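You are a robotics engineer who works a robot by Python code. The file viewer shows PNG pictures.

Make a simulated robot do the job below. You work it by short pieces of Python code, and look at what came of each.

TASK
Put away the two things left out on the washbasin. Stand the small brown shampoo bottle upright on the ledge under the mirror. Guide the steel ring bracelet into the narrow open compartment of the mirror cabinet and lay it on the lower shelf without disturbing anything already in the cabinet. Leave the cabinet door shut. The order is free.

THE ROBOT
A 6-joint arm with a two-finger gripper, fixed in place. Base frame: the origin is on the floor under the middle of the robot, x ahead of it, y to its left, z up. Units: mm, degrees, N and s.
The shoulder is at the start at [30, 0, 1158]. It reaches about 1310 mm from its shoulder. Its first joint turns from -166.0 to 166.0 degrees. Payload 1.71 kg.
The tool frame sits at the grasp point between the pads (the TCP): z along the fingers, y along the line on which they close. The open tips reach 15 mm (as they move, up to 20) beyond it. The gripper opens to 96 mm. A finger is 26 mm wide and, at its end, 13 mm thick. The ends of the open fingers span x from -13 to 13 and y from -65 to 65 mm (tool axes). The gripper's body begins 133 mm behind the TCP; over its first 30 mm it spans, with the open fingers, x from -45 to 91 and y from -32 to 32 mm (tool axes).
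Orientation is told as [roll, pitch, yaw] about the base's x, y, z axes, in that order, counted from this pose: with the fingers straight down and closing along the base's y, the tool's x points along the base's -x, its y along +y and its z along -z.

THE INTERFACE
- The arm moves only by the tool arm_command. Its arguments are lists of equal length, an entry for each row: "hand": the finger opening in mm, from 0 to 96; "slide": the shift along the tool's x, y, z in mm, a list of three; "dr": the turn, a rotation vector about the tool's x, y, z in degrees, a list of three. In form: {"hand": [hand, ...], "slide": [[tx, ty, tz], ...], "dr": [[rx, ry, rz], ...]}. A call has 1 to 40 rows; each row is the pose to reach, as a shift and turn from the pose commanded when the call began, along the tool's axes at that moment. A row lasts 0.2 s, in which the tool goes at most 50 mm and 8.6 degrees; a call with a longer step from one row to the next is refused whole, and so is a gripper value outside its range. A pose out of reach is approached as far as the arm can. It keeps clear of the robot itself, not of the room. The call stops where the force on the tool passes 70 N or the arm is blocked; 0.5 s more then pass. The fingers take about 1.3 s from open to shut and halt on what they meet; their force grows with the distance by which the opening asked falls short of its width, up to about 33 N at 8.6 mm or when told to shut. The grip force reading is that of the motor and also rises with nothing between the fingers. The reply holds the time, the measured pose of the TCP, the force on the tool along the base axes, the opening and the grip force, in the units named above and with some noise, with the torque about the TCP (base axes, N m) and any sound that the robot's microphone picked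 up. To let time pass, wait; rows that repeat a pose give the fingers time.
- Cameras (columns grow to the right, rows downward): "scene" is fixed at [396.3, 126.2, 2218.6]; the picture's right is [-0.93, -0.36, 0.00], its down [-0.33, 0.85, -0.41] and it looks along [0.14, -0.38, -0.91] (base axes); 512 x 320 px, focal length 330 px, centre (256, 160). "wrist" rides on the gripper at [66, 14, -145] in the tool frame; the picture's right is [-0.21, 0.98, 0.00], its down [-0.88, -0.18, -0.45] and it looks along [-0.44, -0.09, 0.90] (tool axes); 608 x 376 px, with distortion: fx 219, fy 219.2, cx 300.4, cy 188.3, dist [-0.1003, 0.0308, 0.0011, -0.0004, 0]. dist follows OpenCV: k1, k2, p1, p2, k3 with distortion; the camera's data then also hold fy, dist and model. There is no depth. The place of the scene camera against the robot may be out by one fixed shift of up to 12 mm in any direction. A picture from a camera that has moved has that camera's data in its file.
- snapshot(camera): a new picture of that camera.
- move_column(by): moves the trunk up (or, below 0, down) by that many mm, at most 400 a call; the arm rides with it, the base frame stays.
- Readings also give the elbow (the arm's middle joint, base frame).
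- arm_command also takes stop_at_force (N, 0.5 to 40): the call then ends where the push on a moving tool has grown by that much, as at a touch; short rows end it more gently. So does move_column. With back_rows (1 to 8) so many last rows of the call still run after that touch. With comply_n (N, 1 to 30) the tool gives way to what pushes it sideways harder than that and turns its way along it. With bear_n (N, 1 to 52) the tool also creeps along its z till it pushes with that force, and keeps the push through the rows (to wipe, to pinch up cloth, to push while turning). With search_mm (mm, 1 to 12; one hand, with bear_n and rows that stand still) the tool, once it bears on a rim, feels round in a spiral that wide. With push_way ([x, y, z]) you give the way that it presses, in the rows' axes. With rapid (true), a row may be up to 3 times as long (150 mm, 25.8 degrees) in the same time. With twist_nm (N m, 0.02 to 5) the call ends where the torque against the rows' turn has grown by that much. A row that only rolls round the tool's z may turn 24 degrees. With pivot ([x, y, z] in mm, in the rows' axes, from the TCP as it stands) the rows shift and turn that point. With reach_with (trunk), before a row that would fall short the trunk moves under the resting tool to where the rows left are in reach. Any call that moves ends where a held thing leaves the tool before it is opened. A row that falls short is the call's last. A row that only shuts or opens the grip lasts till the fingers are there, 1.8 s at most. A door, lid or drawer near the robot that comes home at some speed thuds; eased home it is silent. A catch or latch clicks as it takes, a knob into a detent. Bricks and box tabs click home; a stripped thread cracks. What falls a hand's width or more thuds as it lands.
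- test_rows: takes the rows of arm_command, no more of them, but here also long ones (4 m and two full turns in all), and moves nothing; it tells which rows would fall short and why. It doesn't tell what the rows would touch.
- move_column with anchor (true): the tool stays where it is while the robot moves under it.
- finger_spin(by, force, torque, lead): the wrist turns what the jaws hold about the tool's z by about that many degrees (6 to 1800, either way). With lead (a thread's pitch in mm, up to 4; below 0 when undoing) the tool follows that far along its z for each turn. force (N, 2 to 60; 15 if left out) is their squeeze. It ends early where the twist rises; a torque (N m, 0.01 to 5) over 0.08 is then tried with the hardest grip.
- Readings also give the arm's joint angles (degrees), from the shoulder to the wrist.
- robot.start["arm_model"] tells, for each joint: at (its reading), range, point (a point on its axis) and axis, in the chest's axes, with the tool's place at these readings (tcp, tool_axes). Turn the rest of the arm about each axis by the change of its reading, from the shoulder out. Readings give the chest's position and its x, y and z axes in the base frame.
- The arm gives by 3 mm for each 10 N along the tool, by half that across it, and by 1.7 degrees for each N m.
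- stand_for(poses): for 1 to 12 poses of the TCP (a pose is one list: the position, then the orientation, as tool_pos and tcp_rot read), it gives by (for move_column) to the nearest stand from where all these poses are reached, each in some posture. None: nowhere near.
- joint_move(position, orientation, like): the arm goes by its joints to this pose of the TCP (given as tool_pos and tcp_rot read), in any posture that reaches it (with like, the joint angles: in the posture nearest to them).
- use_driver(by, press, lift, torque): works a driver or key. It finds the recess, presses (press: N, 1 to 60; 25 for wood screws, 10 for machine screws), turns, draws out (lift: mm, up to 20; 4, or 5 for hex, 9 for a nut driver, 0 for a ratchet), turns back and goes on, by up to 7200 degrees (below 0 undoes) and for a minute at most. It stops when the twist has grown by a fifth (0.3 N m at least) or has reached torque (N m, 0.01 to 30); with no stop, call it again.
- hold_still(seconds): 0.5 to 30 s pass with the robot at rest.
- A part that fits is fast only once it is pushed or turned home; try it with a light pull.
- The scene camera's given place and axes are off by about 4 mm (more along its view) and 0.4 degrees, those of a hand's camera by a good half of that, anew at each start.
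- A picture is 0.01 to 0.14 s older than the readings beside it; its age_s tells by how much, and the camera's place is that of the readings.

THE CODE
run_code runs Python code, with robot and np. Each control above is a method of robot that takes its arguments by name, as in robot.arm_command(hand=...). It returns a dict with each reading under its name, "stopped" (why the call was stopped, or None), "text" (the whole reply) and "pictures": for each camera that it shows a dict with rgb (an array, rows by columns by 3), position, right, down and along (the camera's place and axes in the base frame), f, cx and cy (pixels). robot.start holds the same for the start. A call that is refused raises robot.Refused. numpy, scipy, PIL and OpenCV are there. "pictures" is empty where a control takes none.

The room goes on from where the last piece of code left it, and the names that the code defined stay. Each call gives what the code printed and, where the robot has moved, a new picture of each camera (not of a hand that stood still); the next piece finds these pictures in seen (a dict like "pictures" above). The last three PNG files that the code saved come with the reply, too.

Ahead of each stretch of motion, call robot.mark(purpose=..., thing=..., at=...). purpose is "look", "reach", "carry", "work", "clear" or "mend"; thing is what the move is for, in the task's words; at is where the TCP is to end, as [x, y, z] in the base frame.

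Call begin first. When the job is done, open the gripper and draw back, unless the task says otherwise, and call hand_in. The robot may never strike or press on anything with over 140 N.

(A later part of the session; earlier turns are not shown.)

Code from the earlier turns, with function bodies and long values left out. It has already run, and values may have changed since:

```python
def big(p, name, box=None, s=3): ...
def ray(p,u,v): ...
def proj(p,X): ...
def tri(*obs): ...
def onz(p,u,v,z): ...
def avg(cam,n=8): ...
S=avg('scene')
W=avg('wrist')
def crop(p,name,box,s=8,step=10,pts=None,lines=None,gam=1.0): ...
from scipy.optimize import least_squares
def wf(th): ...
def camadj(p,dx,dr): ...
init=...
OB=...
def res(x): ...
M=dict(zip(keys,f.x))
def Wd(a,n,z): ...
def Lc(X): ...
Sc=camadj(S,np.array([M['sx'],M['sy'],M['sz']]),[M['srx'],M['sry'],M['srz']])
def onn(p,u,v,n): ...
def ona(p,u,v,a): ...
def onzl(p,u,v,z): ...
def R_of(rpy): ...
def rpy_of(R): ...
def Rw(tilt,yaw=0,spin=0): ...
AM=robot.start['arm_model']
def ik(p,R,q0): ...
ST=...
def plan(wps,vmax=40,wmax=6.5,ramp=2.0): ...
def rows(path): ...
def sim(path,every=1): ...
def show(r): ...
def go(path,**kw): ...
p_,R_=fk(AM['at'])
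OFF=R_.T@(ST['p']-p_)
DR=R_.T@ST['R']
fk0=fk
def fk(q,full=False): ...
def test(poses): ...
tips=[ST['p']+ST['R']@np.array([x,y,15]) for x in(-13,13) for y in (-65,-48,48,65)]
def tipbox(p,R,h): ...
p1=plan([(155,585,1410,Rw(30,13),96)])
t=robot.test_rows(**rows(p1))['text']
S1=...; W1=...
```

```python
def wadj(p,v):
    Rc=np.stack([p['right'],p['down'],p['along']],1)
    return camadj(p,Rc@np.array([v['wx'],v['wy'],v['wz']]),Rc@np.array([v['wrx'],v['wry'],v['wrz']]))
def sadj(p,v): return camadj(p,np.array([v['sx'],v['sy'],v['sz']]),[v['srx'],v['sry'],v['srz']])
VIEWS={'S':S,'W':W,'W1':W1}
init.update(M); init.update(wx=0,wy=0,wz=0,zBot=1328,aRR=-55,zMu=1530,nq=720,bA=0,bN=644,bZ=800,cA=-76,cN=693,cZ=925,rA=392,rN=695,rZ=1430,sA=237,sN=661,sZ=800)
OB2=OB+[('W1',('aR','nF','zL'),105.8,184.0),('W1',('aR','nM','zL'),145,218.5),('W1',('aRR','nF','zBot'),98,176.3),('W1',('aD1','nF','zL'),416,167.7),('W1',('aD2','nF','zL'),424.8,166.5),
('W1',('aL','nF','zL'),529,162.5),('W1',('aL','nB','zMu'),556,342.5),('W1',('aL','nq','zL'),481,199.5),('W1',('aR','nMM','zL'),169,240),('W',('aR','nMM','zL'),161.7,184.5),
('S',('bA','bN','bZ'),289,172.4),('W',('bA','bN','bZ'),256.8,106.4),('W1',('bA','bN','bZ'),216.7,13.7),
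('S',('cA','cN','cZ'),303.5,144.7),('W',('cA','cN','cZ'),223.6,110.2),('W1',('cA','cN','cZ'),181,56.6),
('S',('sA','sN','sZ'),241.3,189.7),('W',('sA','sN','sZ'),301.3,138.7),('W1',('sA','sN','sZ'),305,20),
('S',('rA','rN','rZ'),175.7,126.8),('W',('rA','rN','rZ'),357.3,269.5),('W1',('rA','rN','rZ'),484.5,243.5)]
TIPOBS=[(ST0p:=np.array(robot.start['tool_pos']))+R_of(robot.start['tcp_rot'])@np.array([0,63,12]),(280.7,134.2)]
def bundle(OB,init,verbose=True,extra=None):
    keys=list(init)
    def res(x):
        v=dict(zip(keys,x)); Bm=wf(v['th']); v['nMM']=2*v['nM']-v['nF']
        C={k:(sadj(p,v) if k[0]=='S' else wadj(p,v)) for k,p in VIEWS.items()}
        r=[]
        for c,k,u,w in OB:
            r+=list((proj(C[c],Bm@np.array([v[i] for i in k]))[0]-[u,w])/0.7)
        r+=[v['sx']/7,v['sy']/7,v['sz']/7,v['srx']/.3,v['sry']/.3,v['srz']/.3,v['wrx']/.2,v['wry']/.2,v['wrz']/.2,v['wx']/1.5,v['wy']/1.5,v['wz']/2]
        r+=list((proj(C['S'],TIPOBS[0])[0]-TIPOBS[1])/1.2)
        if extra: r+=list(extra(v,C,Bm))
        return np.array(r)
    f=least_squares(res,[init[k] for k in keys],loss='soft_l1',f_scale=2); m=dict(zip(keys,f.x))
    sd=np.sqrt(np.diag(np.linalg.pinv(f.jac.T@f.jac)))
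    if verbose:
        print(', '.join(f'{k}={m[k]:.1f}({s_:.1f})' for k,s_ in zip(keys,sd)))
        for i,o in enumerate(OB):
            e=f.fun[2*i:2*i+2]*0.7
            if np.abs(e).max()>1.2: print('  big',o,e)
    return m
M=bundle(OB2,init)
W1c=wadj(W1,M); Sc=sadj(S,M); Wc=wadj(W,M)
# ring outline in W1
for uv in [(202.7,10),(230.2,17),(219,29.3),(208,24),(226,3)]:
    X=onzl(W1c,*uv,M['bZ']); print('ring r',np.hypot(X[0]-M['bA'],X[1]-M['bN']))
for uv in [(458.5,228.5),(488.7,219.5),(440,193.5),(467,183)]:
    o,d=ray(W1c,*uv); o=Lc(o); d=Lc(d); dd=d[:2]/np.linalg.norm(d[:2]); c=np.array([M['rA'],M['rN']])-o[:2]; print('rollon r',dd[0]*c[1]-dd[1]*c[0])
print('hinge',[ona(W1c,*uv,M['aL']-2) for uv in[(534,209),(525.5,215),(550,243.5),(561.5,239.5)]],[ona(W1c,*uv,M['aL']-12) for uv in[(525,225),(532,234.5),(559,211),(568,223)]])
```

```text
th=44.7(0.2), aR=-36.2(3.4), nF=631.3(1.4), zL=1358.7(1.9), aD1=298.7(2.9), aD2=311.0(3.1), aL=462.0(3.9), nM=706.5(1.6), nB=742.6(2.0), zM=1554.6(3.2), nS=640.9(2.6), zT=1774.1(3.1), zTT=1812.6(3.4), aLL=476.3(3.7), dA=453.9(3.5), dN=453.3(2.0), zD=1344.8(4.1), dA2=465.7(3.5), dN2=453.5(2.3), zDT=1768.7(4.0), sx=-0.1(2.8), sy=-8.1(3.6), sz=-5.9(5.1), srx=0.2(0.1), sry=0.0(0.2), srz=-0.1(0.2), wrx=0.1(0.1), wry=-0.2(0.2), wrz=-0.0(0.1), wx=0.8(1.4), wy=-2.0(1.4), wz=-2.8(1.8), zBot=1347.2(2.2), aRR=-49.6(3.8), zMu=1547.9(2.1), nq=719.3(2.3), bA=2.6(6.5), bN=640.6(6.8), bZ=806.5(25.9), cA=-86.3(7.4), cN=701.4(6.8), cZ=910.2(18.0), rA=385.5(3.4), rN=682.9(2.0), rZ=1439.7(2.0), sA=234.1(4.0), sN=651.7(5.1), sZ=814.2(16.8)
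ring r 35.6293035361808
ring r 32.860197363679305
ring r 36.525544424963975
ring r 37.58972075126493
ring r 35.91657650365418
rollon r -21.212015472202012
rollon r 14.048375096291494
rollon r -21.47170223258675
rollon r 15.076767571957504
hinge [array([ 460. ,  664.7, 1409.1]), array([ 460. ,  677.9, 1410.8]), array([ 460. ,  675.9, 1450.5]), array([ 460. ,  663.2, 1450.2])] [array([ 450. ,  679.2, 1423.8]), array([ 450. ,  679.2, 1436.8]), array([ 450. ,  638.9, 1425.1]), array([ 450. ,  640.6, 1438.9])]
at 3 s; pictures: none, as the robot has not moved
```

```python
p2=plan([(105,588,1280,Rw(30,8),96),(-55,615,960,Rw(30,-7),96)])
print([(round(tipbox(*w)[:,1].max()),round(w[0][2])) for w in p2])
t=robot.test_rows(**rows(p2))['text']; print(t)
if 'every row' in t:
    r=go(p2); print(r['elbow'],r['chest position'])
    W2=avg('wrist'); S2=avg('scene',2)
    crop(W2,'a.png',(0,0,608,376),3,step=20)
```

```text
[(618, 1401), (617, 1374), (616, 1338), (616, 1302), (616, 1267), (615, 1232), (616, 1197), (616, 1162), (617, 1128), (619, 1094), (624, 1060), (630, 1026), (635, 993), (640, 968), (642, 960)]
every row is in reach
t 7.1 stop None | tcp [-54.3 615.1 959.8] rot [-0.1, -29.9, -52.3] F(a,n,z) [ 1.   1.  -0.6] M [0.03, 0.0, 0.02] w 96.0 gf 0.0 q [54.0, 23.7, 0.0, 159.5, 1.7, 59.5, -2.0]
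  > joints allow a turn about the tool's z of: [170.0, -170.0]
  err [ 0.7  0.1 -0.2] [0.2 0.1 0.2]
[149.0, -161.8, 1614.8] [18.5, -0.3, 1157.8]
at 7 s; pictures: scene, wrist, a.png
```

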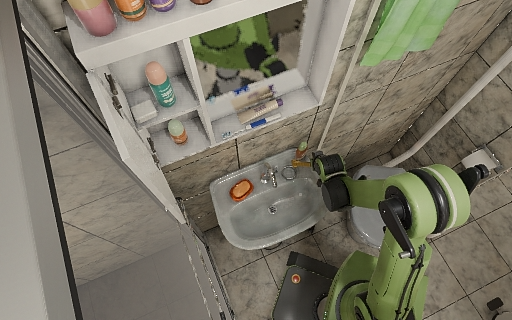

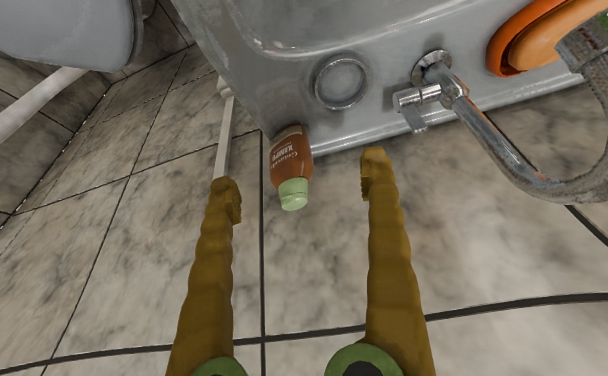

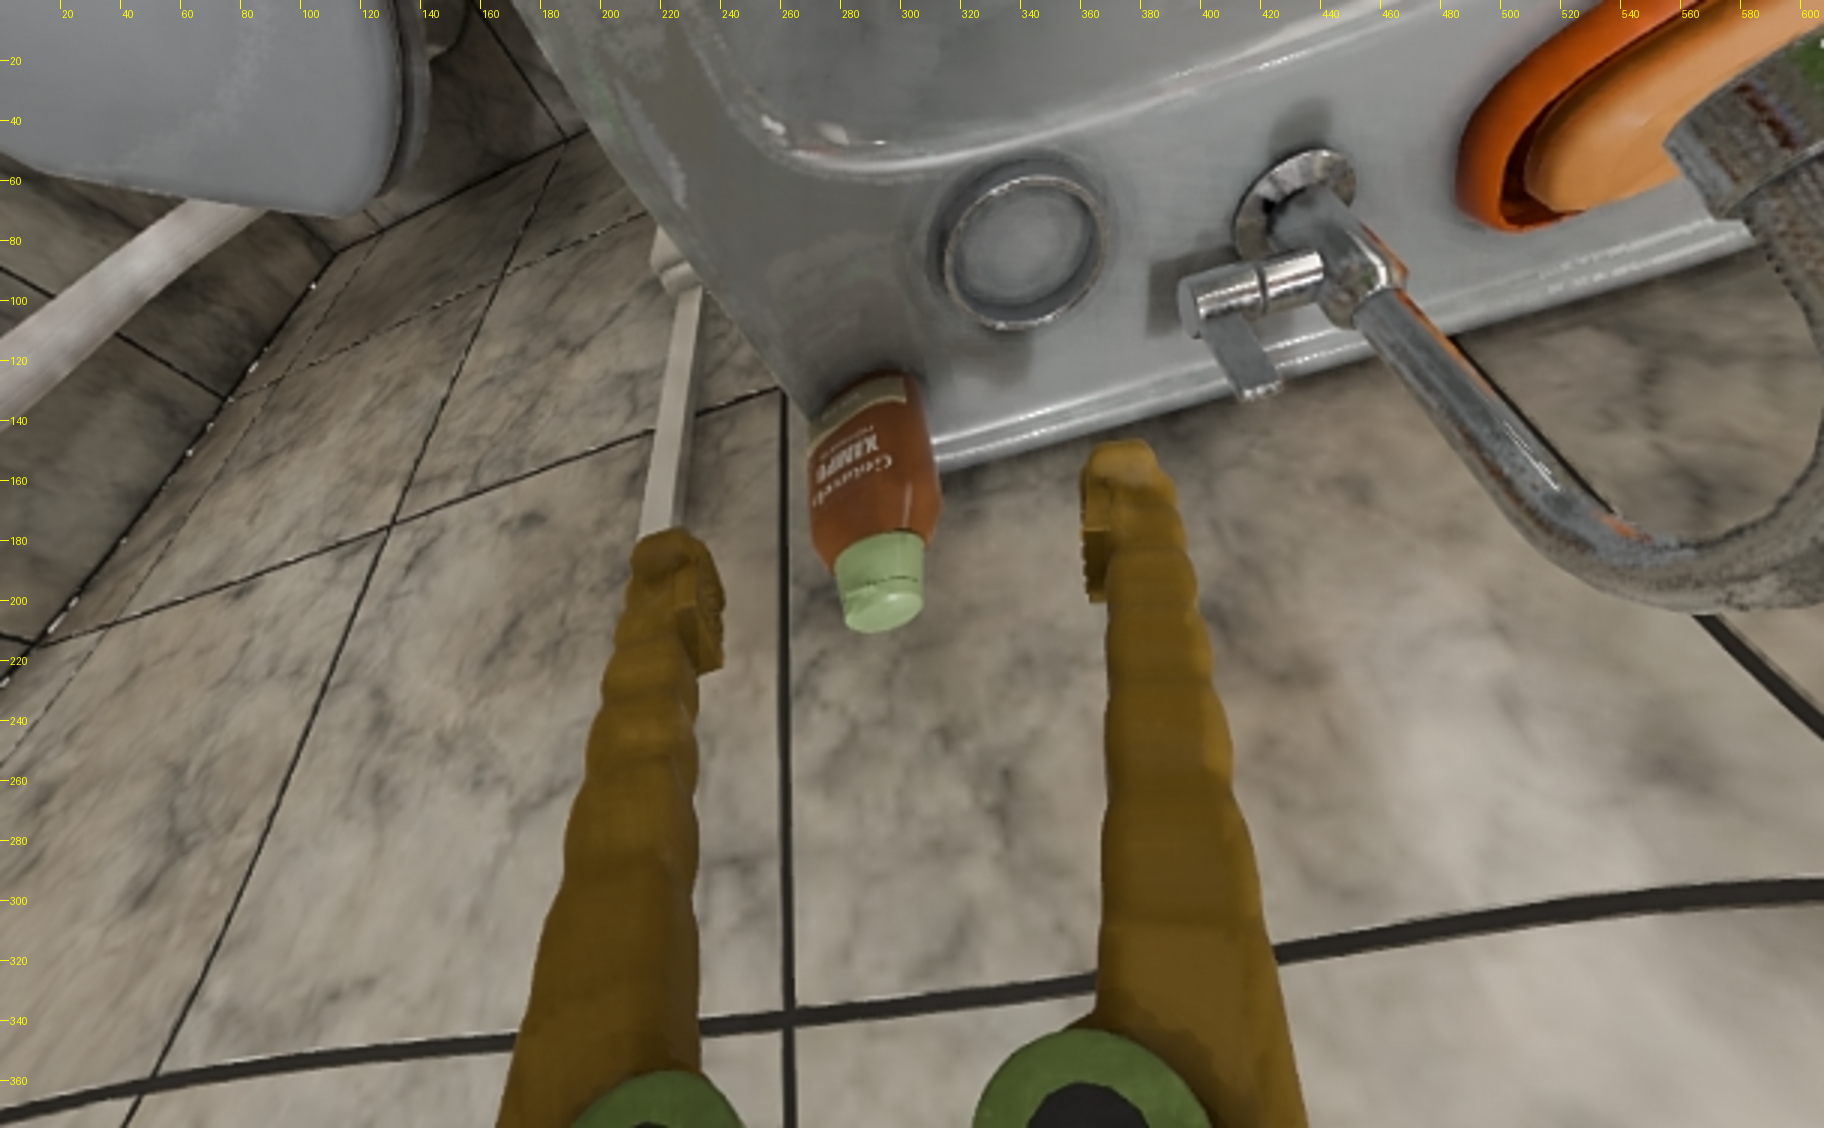

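```python
crop(W2,'a.png',(250,110,335,220),11,step=5,gam=0.8)
crop(W2,'b.png',(295,38,385,122),13,step=5)
crop(S2,'c.png',(260,130,330,190),16,step=5)
```

```text
at 7 s; pictures: a.png, b.png, c.png
```

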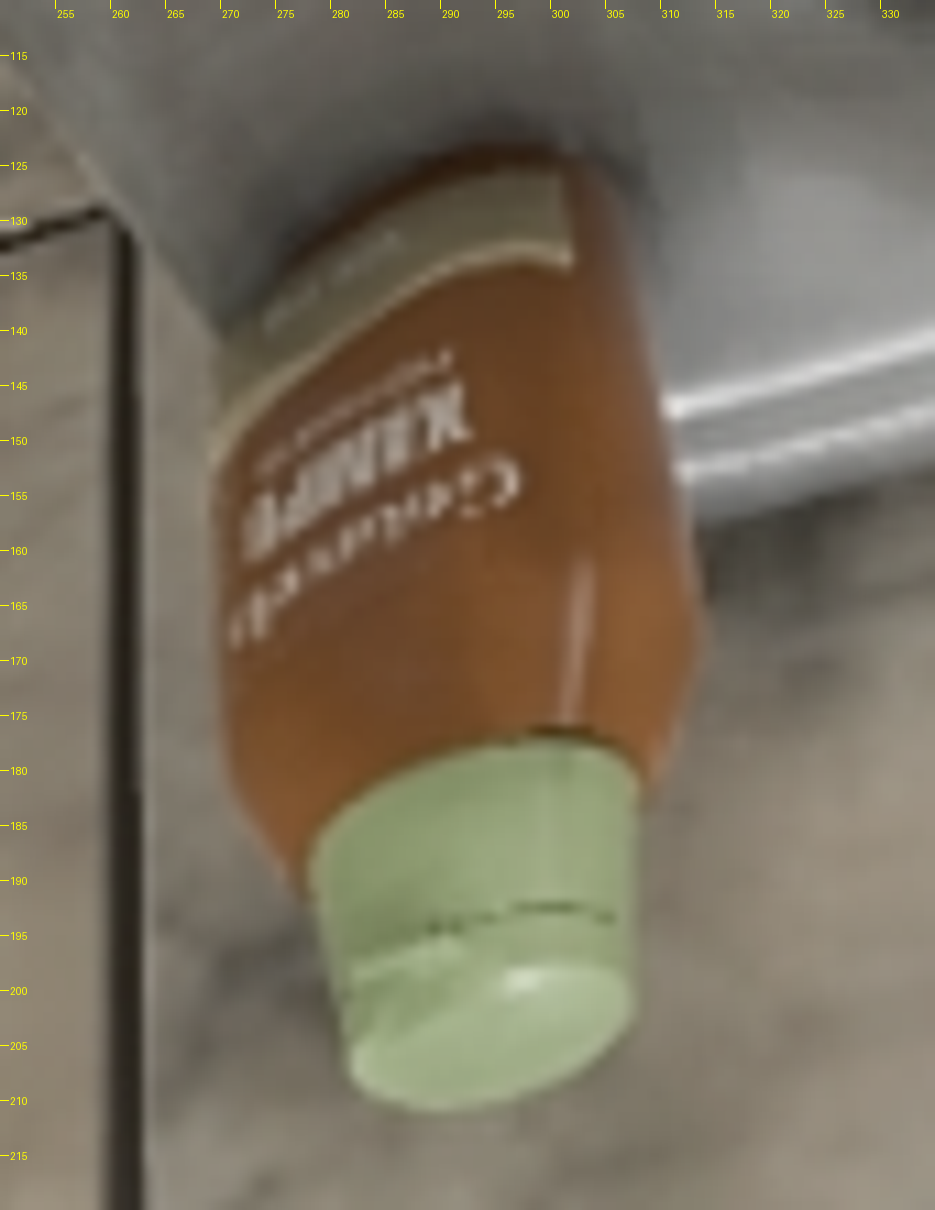

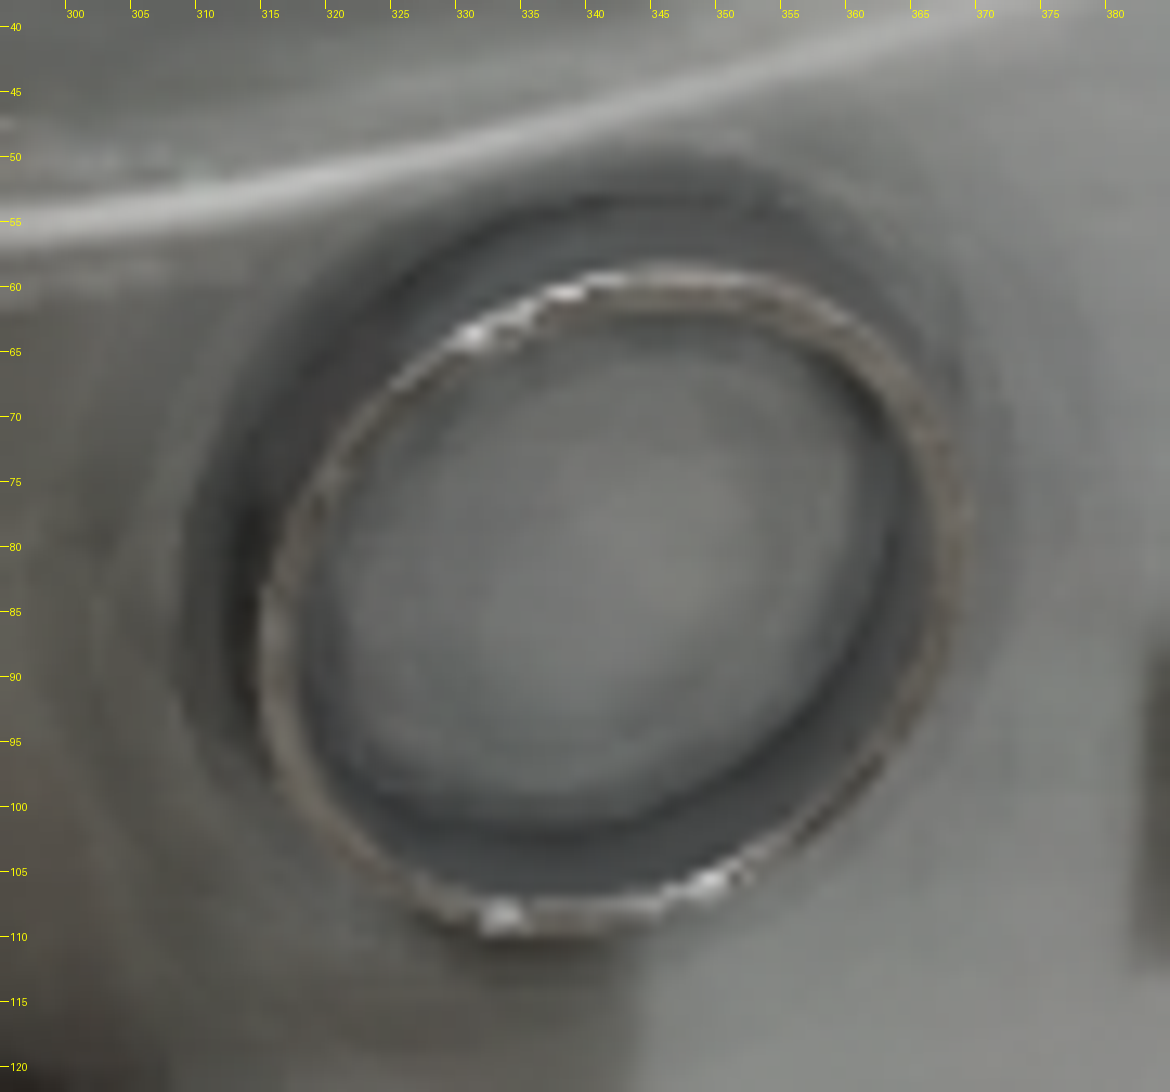

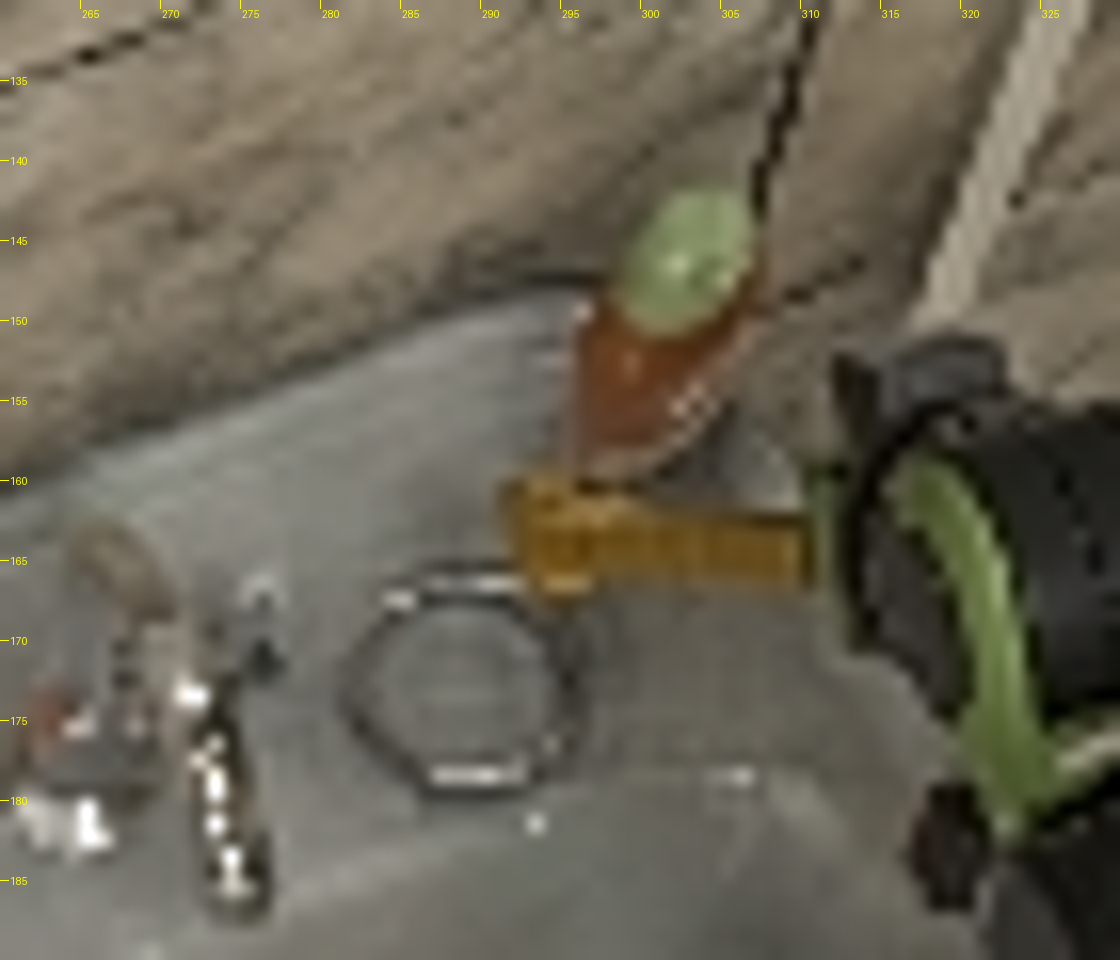

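```python
VIEWS['W2']=W2
ringobs=[('W2','o','t',[(314.8,88),(317,76.5),(323,68.3),(331,62.3),(346,58.3),(358,60.8),(366,68),(369.2,79),(367,91),(359,101.5),(348,107.5),(336,109.8),(325,106.3),(317.5,98.5)]),
('W2','i','t',[(318,88),(332,65.2),(346,62),(358,64.5),(366,79),(336,107)]),
('W2','o','b',[(343,53),(330,56),(320,65)]),('W2','i','b',[(337,102),(350,98.5),(360,88)]),
('W1','m','t',[(204,9),(206.5,19),(212,26),(218.5,28),(226,24),(229,16),(226,6)])]
def ringres(v,C,Bm):
    r=[]
    for c,w,hh,L in ringobs:
        rad={'o':v['ro'],'i':v['ri'],'m':(v['ro']+v['ri'])/2}[w]; z=v['bZ']+(v['bh']/2 if hh=='t' else -v['bh']/2)
        for uv in L:
            X=onz(C[c],*uv,z); dist=np.linalg.norm(X-C[c]['position']); X=Bm.T@X
            r.append((np.hypot(X[0]-v['bA'],X[1]-v['bN'])-rad)/(dist/219*0.7))
    return r
init.update(M); init.update(ro=34,ri=30,bh=10,tA=85,tN=680,tZ=860)
OB3=[o for o in OB2 if not(o[0]=='W1' and o[1][0]=='bA')]+[('W2',('cA','cN','cZ'),294.7,204.2)]
init.pop('tA');init.pop('tN');init.pop('tZ')
M=bundle(OB3,init,extra=ringres)
W1c=wadj(W1,M); Sc=sadj(S,M); Wc=wadj(W,M); W2c=wadj(W2,M)
B=wf(M['th']); TH=M['th']
zd=M['bZ']-M['bh']/2; print('deck',zd)
print('bottle base',[onzl(W2c,*uv,zd) for uv in[(272,138),(278,131.5),(285,126.5),(293,123),(301,123.5),(306,128)]])
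print('cap top',[onzl(W2c,*uv,M['cZ']) for uv in[(281.7,207),(290,211),(300,208.5),(307.5,201),(303,197.5),(295,198),(287,201.5)]])
print('cap base',[onzl(W2c,*uv,M['cZ']-24) for uv in[(278,188),(284,181),(292,177.5),(300,176.3),(306,178),(308,182)]])
```

```text
th=44.7(0.2), aR=-34.7(2.8), nF=631.2(1.4), zL=1359.3(1.8), aD1=299.3(2.7), aD2=311.5(2.9), aL=462.5(3.6), nM=706.1(1.5), nB=742.5(2.0), zM=1554.5(3.2), nS=640.9(2.6), zT=1773.6(3.1), zTT=1812.1(3.4), aLL=476.6(3.6), dA=454.1(3.3), dN=453.3(2.0), zD=1346.2(3.8), dA2=465.9(3.4), dN2=453.5(2.3), zDT=1768.3(4.0), sx=-0.0(2.8), sy=-8.5(3.6), sz=-7.1(5.1), srx=0.1(0.1), sry=-0.0(0.1), srz=-0.1(0.2), wrx=0.0(0.1), wry=-0.1(0.1), wrz=-0.0(0.1), wx=0.7(1.3), wy=-1.7(1.3), wz=-2.3(1.7), zBot=1347.9(2.1), aRR=-48.0(3.2), zMu=1548.5(1.9), nq=719.1(2.3), bA=7.7(2.5), bN=638.2(2.4), bZ=818.3(3.4), cA=-78.6(2.8), cN=696.0(2.4), cZ=926.7(2.4), rA=386.1(3.2), rN=682.9(1.9), rZ=1440.1(1.8), sA=235.3(3.5), sN=651.4(4.9), sZ=817.8(16.0), ro=32.1(0.4), ri=28.4(0.5), bh=11.2(0.9)
  big ('S', ('aD2', 'nB', 'zL'), 199, 116.5) [-0.2 -1.2]
deck 812.6772833565732
bottle base [array([-101.1,  690.7,  812.7]), array([-88.5, 682.8, 812.7]), array([-76.3, 678.2, 812.7]), array([-64.1, 676.6, 812.7]), array([-54.1, 681.6, 812.7]), array([-49.9, 691.8, 812.7])]
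cap top [array([-94. , 695.1, 926.7]), array([-88.7, 708.8, 926.7]), array([-75.9, 708.5, 926.7]), array([-63. , 695.9, 926.7]), array([-65.5, 686.4, 926.7]), array([-73.8, 683.4, 926.7]), array([-84.3, 686.4, 926.7])]
cap base [array([-95.5, 690.1, 902.7]), array([-83.9, 680. , 902.7]), array([-73.3, 677.6, 902.7]), array([-64.3, 679.3, 902.7]), array([-58.9, 685.3, 902.7]), array([-58.9, 693.9, 902.7])]
at 7 s; pictures: none, as the robot has not moved
```

```python
S2c=sadj(S2,M); S1c=sadj(S1,M)
print('wall', Lc(tri((W1c,146.5,108.3),(W2c,263.5,339.5))[0]), tri((W1c,146.5,108.3),(W2c,263.5,339.5))[1])
print('paste cap',[onzl(Wc,*uv,1372) for uv in[(222.5,174),(226,168.5),(233,172)]],[onzl(S2c,*uv,1372) for uv in[(282,98.5),(284,104)]],'brush',onzl(Wc,242,162,1365))
def ell(c,A,b,phi,z,n=24,e=2):
    t=np.linspace(0,2*np.pi,n+1); ph=np.radians(phi)
    x=A*np.sign(np.cos(t))*np.abs(np.cos(t))**(2/e); y=b*np.sign(np.sin(t))*np.abs(np.sin(t))**(2/e)
    return [Wd(c[0]+X*np.cos(ph)+Y*np.sin(ph),c[1]-X*np.sin(ph)+Y*np.cos(ph),z) for X,Y in zip(x,y)]
c=(M['cA'],M['cN'])
L=[ell(c,28,17,25,zd+1,e=2.4),ell(c,29,17.5,25,zd+65,e=2.4),ell(c,19,16,25,zd+90),ell(c,15.5,13,25,zd+114)]
crop(W2c,'a.png',(250,110,335,220),10,step=5,gam=0.8,lines=L)
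crop(W1c,'b.png',(160,20,215,70),18,step=5,gam=0.8,lines=L)
crop(S2c,'c.png',(230,75,330,135),13,step=5,lines=[ell((27,669),28,17,0,1359.3,e=2.4),[Wd(M['aR'],M['nM'],M['zL']),Wd(M['aR'],M['nF'],M['zL']),Wd(200,M['nF'],M['zL'])]])
```

```text
wall [-144.9  748.5 1056.5] [0.0, 0.0]
paste cap [array([  68.8,  679.6, 1372. ]), array([  69.7,  665.4, 1372. ]), array([  84.2,  664.5, 1372. ])] [array([  61.5,  687.7, 1372. ]), array([  64.5,  667.5, 1372. ])] brush [  89.3  640.  1365. ]
at 7 s; pictures: a.png, b.png, c.png
```

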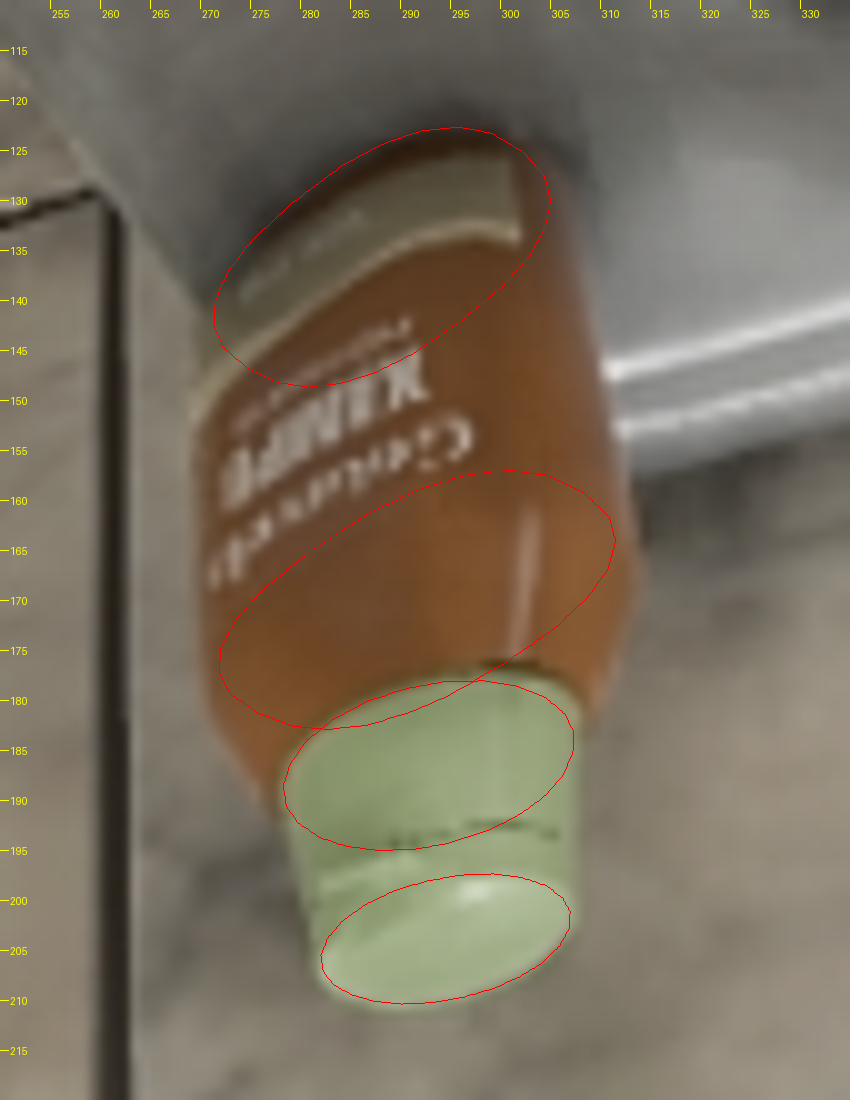

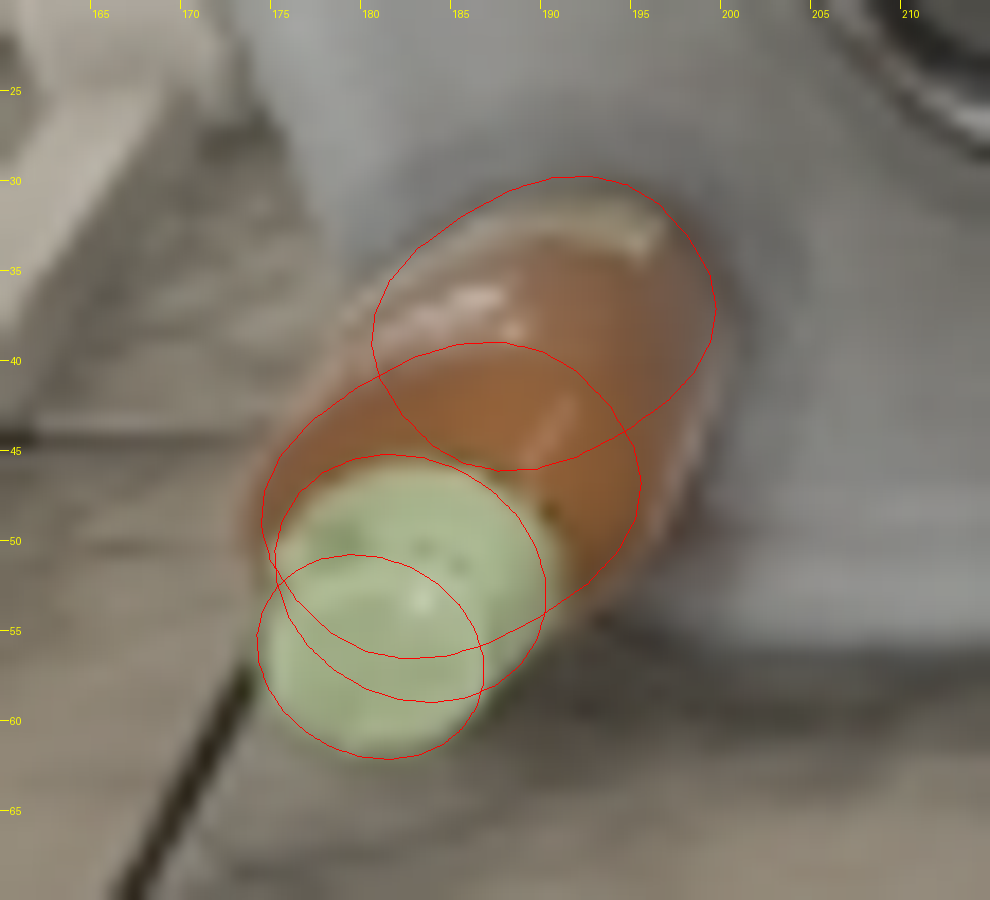

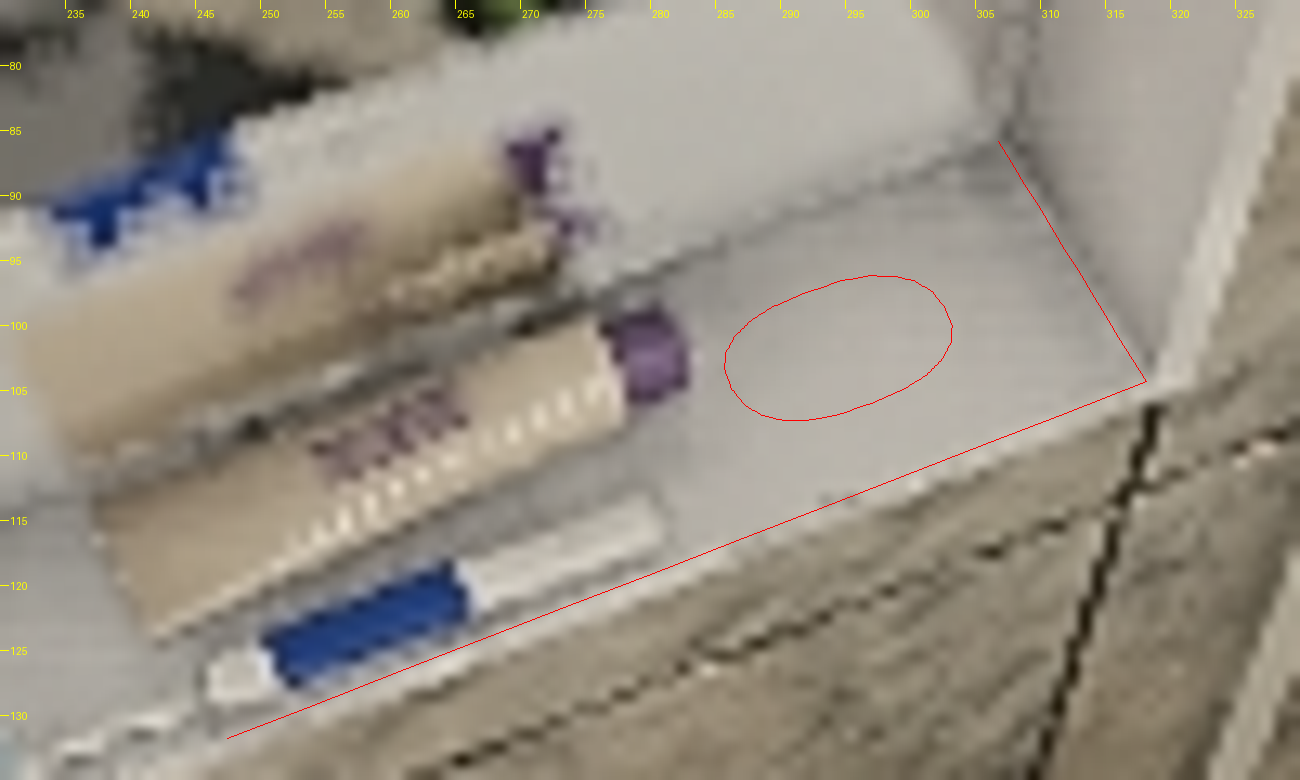

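```python
from scipy.spatial import ConvexHull
def hull_d(p,P3,uvs):
    q=proj(p,P3); H=ConvexHull(q); E=H.equations
    return [np.max(E[:,:2]@np.array(uv)+E[:,2]) for uv in uvs]
sil=[(W2c,[(269.3,146),(269.3,160),(270,175),(271,182),(307.5,134),(310,146),(312.5,158),(314.3,167),(273,137),(278,131),(285,126.3),(293,123.2),(301,123.7),(305,127)]),
(W1c,[(193,30.3),(198,31.5),(186,32),(177.5,38.5),(173.2,48),(200.7,39),(198,48)]),
(S2c,[(296,152),(295.7,156),(308,148),(305.5,154),(301.5,158.8)])]
def rb(x):
    ca,cn,A0,A1,k,phi,e,zt=x
    P3=np.array(ell((ca,cn),A0-2,A0*k-2,phi,zd,48,e)+ell((ca,cn),A0,A0*k,phi,zd+4,48,e)+ell((ca,cn),A1,A1*k,phi,zd+zt,48,e))
    r=[]
    for p,uvs in sil: r+=hull_d(p,P3,uvs)
    return np.r_[np.array(r)/0.5,(ca-M['cA'])/1,(cn-M['cN'])/1.5,(e-2.3)/0.3,(zt-68)/5]
f=least_squares(rb,[-78.6,696,30,31,.58,25,2.3,68]); print(f.x.round(2).tolist(), np.sqrt(np.diag(np.linalg.inv(f.jac.T@f.jac))).round(2).tolist(), f.fun)
ca,cn,A0,A1,k,phi,e,zt=f.x
for yw in (20,25):
    pa=plan([(-92,665,900,Rw(30,yw),82),(ca,cn,zd+58,Rw(30,yw),82)],vmax=25,wmax=6.5)
    print(len(pa),robot.test_rows(**rows(pa))['text'], [round(tipbox(*w)[:,1].max()) for w in pa])
```

```text
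[-78.68, 695.88, 30.23, 31.34, 0.6, 20.36, 2.41, 69.01] [0.4, 0.81, 0.72, 0.92, 0.02, 2.36, 0.2, 1.82] [ 0.3  0.4 -0.8 -0.  -0.5 -0.4 -0.2  0.3 -1.2  0.5  0.4  0.1  0.2 -0.1 -0.6  1.2 -0.8  1.7 -0.5  0.5  2.1 -1.  -2.1  0.8  0.  -0.4 -0.1 -0.1  0.4
  0.2]
9 every row is in reach [641, 640, 651, 666, 684, 701, 718, 729, 733]
10 every row is in reach [641, 638, 647, 658, 672, 689, 706, 722, 734, 737]
at 7 s; pictures: scene, wrist
```

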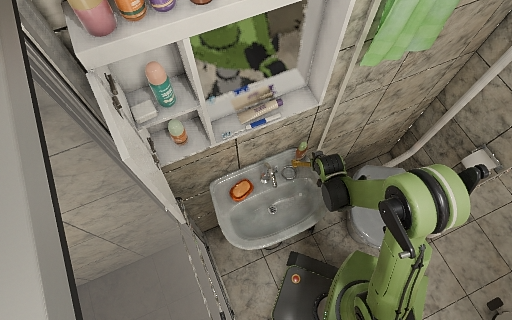

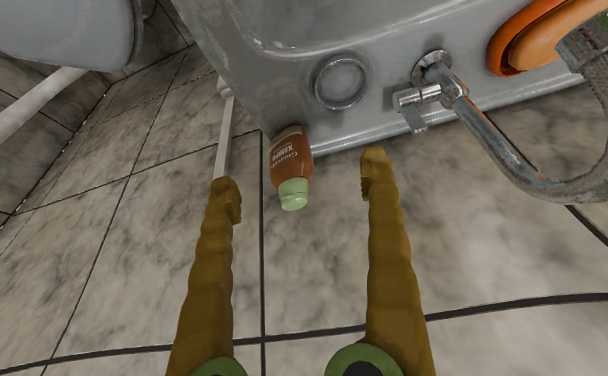

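```python
YB=21
pa=plan([(-94,655,903,Rw(30,YB),84),(ca,cn,zd+57,Rw(30,YB),82)],vmax=25,wmax=6.5)
t=robot.test_rows(**rows(pa))['text']; print(t)
robot.mark(purpose='reach',thing='small brown shampoo bottle',at=[float(x) for x in Wd(ca,cn,zd+57)])
r=go(pa)
W3=avg('wrist',4); W3c=wadj(W3,M)
L=[ell((ca,cn),30,18,phi,zd+2,e=2.4),ell((ca,cn),31.3,18.8,phi,zd+69,e=2.4),ell((ca,cn),15.5,13,phi,zd+114),ell((M['bA'],M['bN']),32.1,32.1,0,zd+11.2)]
crop(W3c,'a.png',(150,0,500,376),3,step=20,lines=L)
```

```text
every row is in reach
t 9.4 stop None | tcp [-76.8 694.4 868.6] rot [-0.2, -29.8, -24.5] F(a,n,z) [-0.1 -0.3 -0.2] M [-0.01, -0.01, -0.01] w 82.1 gf 0.0 q [61.2, 41.4, 0.0, 162.8, 19.6, 66.0, -40.8]
  > joints allow a turn about the tool's z of: [210.0, -130.0]
  err [ 1.9 -1.5 -1.1] [0.3 0.2 0.1]
at 9 s; pictures: scene, wrist, a.png
```

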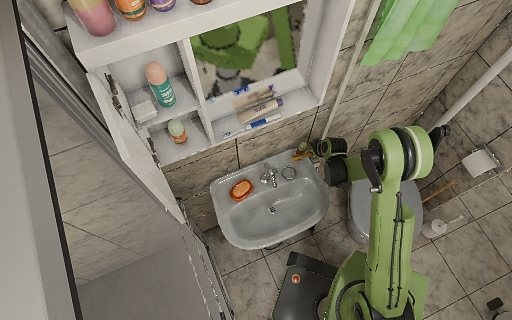

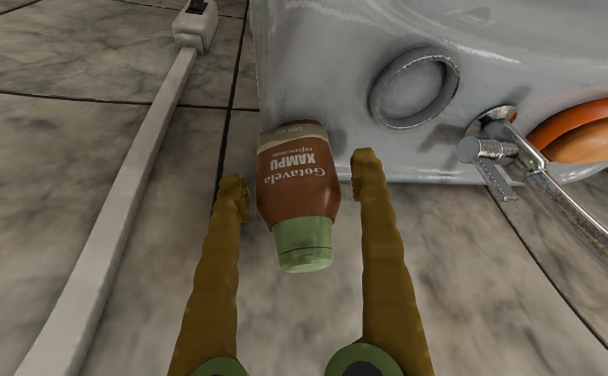

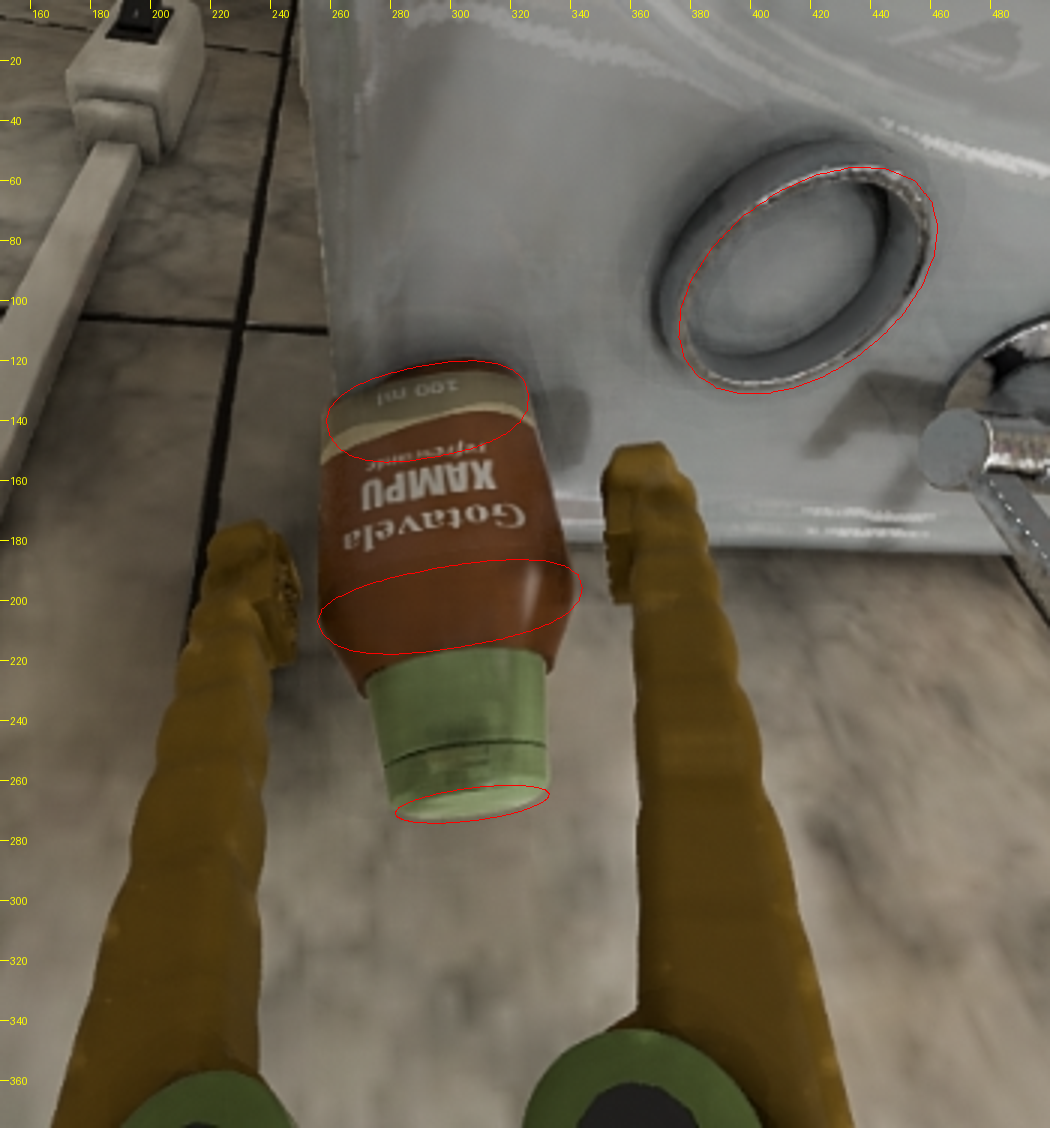

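```python
def stay(hands,dp=np.zeros(3)):
    return [(ST['p']+ST['R']@np.array(dp,float),ST['R'],h) for h in hands]
r=go(stay([70,52],(0,-2,0)))
W4=avg('wrist',3); W4c=wadj(W4,M)
crop(W4c,'a.png',(200,90,420,300),5,step=20,lines=L)
```

```text
t 10.6 stop None | tcp [-80.8 694.8 870.6] rot [0.3, -30.3, -24.5] F(a,n,z) [0.1 0.9 0.5] M [-0.05, -0.04, 0.02] w 64.6 gf 31.9 q [61.7, 41.4, 0.0, 162.7, 20.4, 66.1, -41.6]
  > joints allow a turn about the tool's z of: [210.0, -130.0]
  err [-0.2 -1.8  0.9] [-0.2 -0.3  0.1]
at 11 s; pictures: scene, wrist, a.png
```

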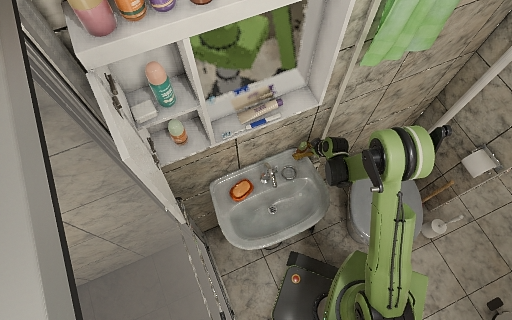

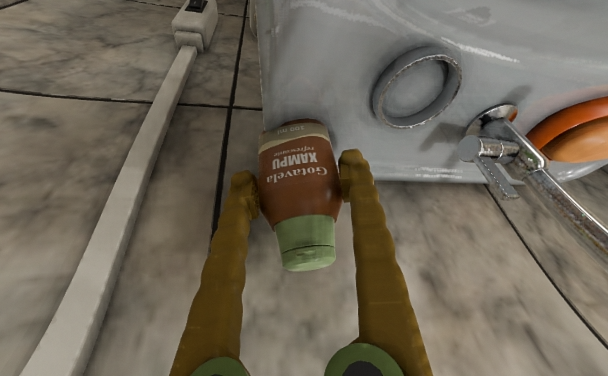

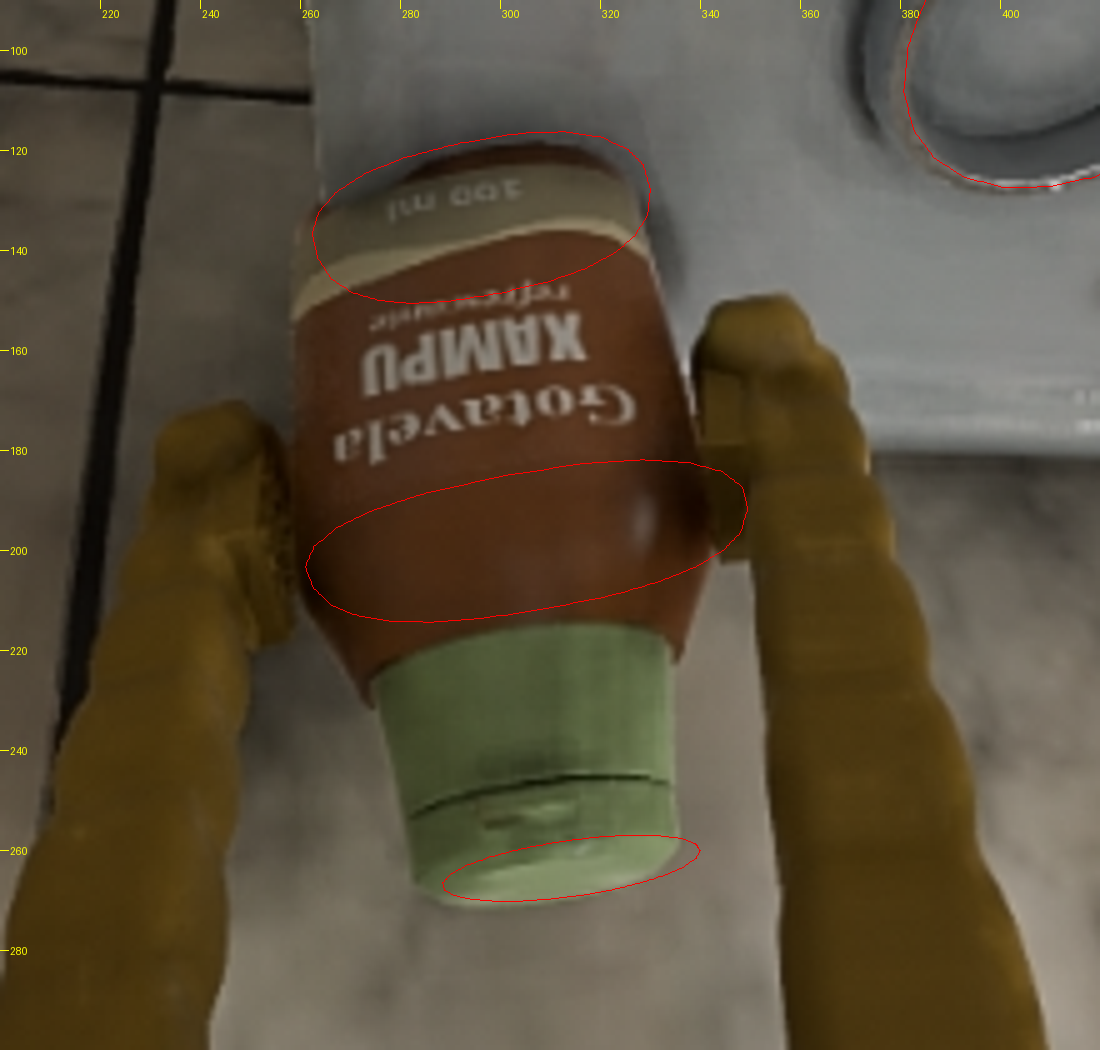

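```python
g=Lc(ST['p']); print(g)
pb=plan([(g[0]+1,g[1]-4,g[2]+45,Rw(30,YB),52),(-30,628,1100,Rw(30,8),52),(15,599,1270,Rw(30,0),52),(26,599,1415,Rw(30,0),52),(27,612,1448,Rw(30,0),52)],vmax=38)
print([(round(tipbox(w[0],w[1],65)[:,1].max()),round(w[0][2])) for w in pb])
t=robot.test_rows(**rows(pb))['text']; print(t)
if 'every row' in t:
    robot.mark(purpose='carry',thing='small brown shampoo bottle',at=[float(x) for x in Wd(27,669,1417)])
    r=go(pb)
    W5=avg('wrist',6); W5c=wadj(W5,M); S5=avg('scene',2)
    Lcab=[[Wd(M['aR'],M['nM'],M['zL']),Wd(M['aR'],M['nF'],M['zL']),Wd(M['aL'],M['nF'],M['zL']),Wd(M['aL'],M['nB'],M['zL'])],[Wd(M['aR'],M['nF'],M['zL']),Wd(M['aR'],M['nF'],1600)],[Wd(M['aR'],M['nM'],M['zL']),Wd(M['aD1'],M['nM'],M['zL'])],[Wd(M['aD2'],M['nF'],M['zL']),Wd(M['aD2'],M['nF'],1600)]]
    crop(W5c,'a.png',(0,0,608,376),3,step=20,lines=Lcab+[ell((27,669),31,18,0,1359.3,e=2.4)])
```

```text
[-80.5 696.6 869.7]
[(731, 879), (729, 905), (722, 940), (710, 974), (695, 1006), (679, 1037), (664, 1069), (653, 1102), (643, 1135), (634, 1169), (626, 1202), (620, 1237), (618, 1272), (618, 1308), (618, 1343), (618, 1379), (618, 1415), (627, 1440), (631, 1448)]
every row is in reach
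t 15.6 stop None | tcp [  25.6  612.4 1449.2] rot [-0.1, -30.0, -45.2] F(a,n,z) [ 0.1 -0.7 -1.9] M [0.01, 0.05, 0.01] w 64.6 gf 32.7 q [47.1, -13.1, 0.0, 86.5, 1.7, 59.4, -2.2]
  > joints allow a turn about the tool's z of: [170.0, -170.0]
  err [-1.4  0.4  1.2] [ 0.  -0.  -0.1]
at 16 s; pictures: scene, wrist, a.png
```

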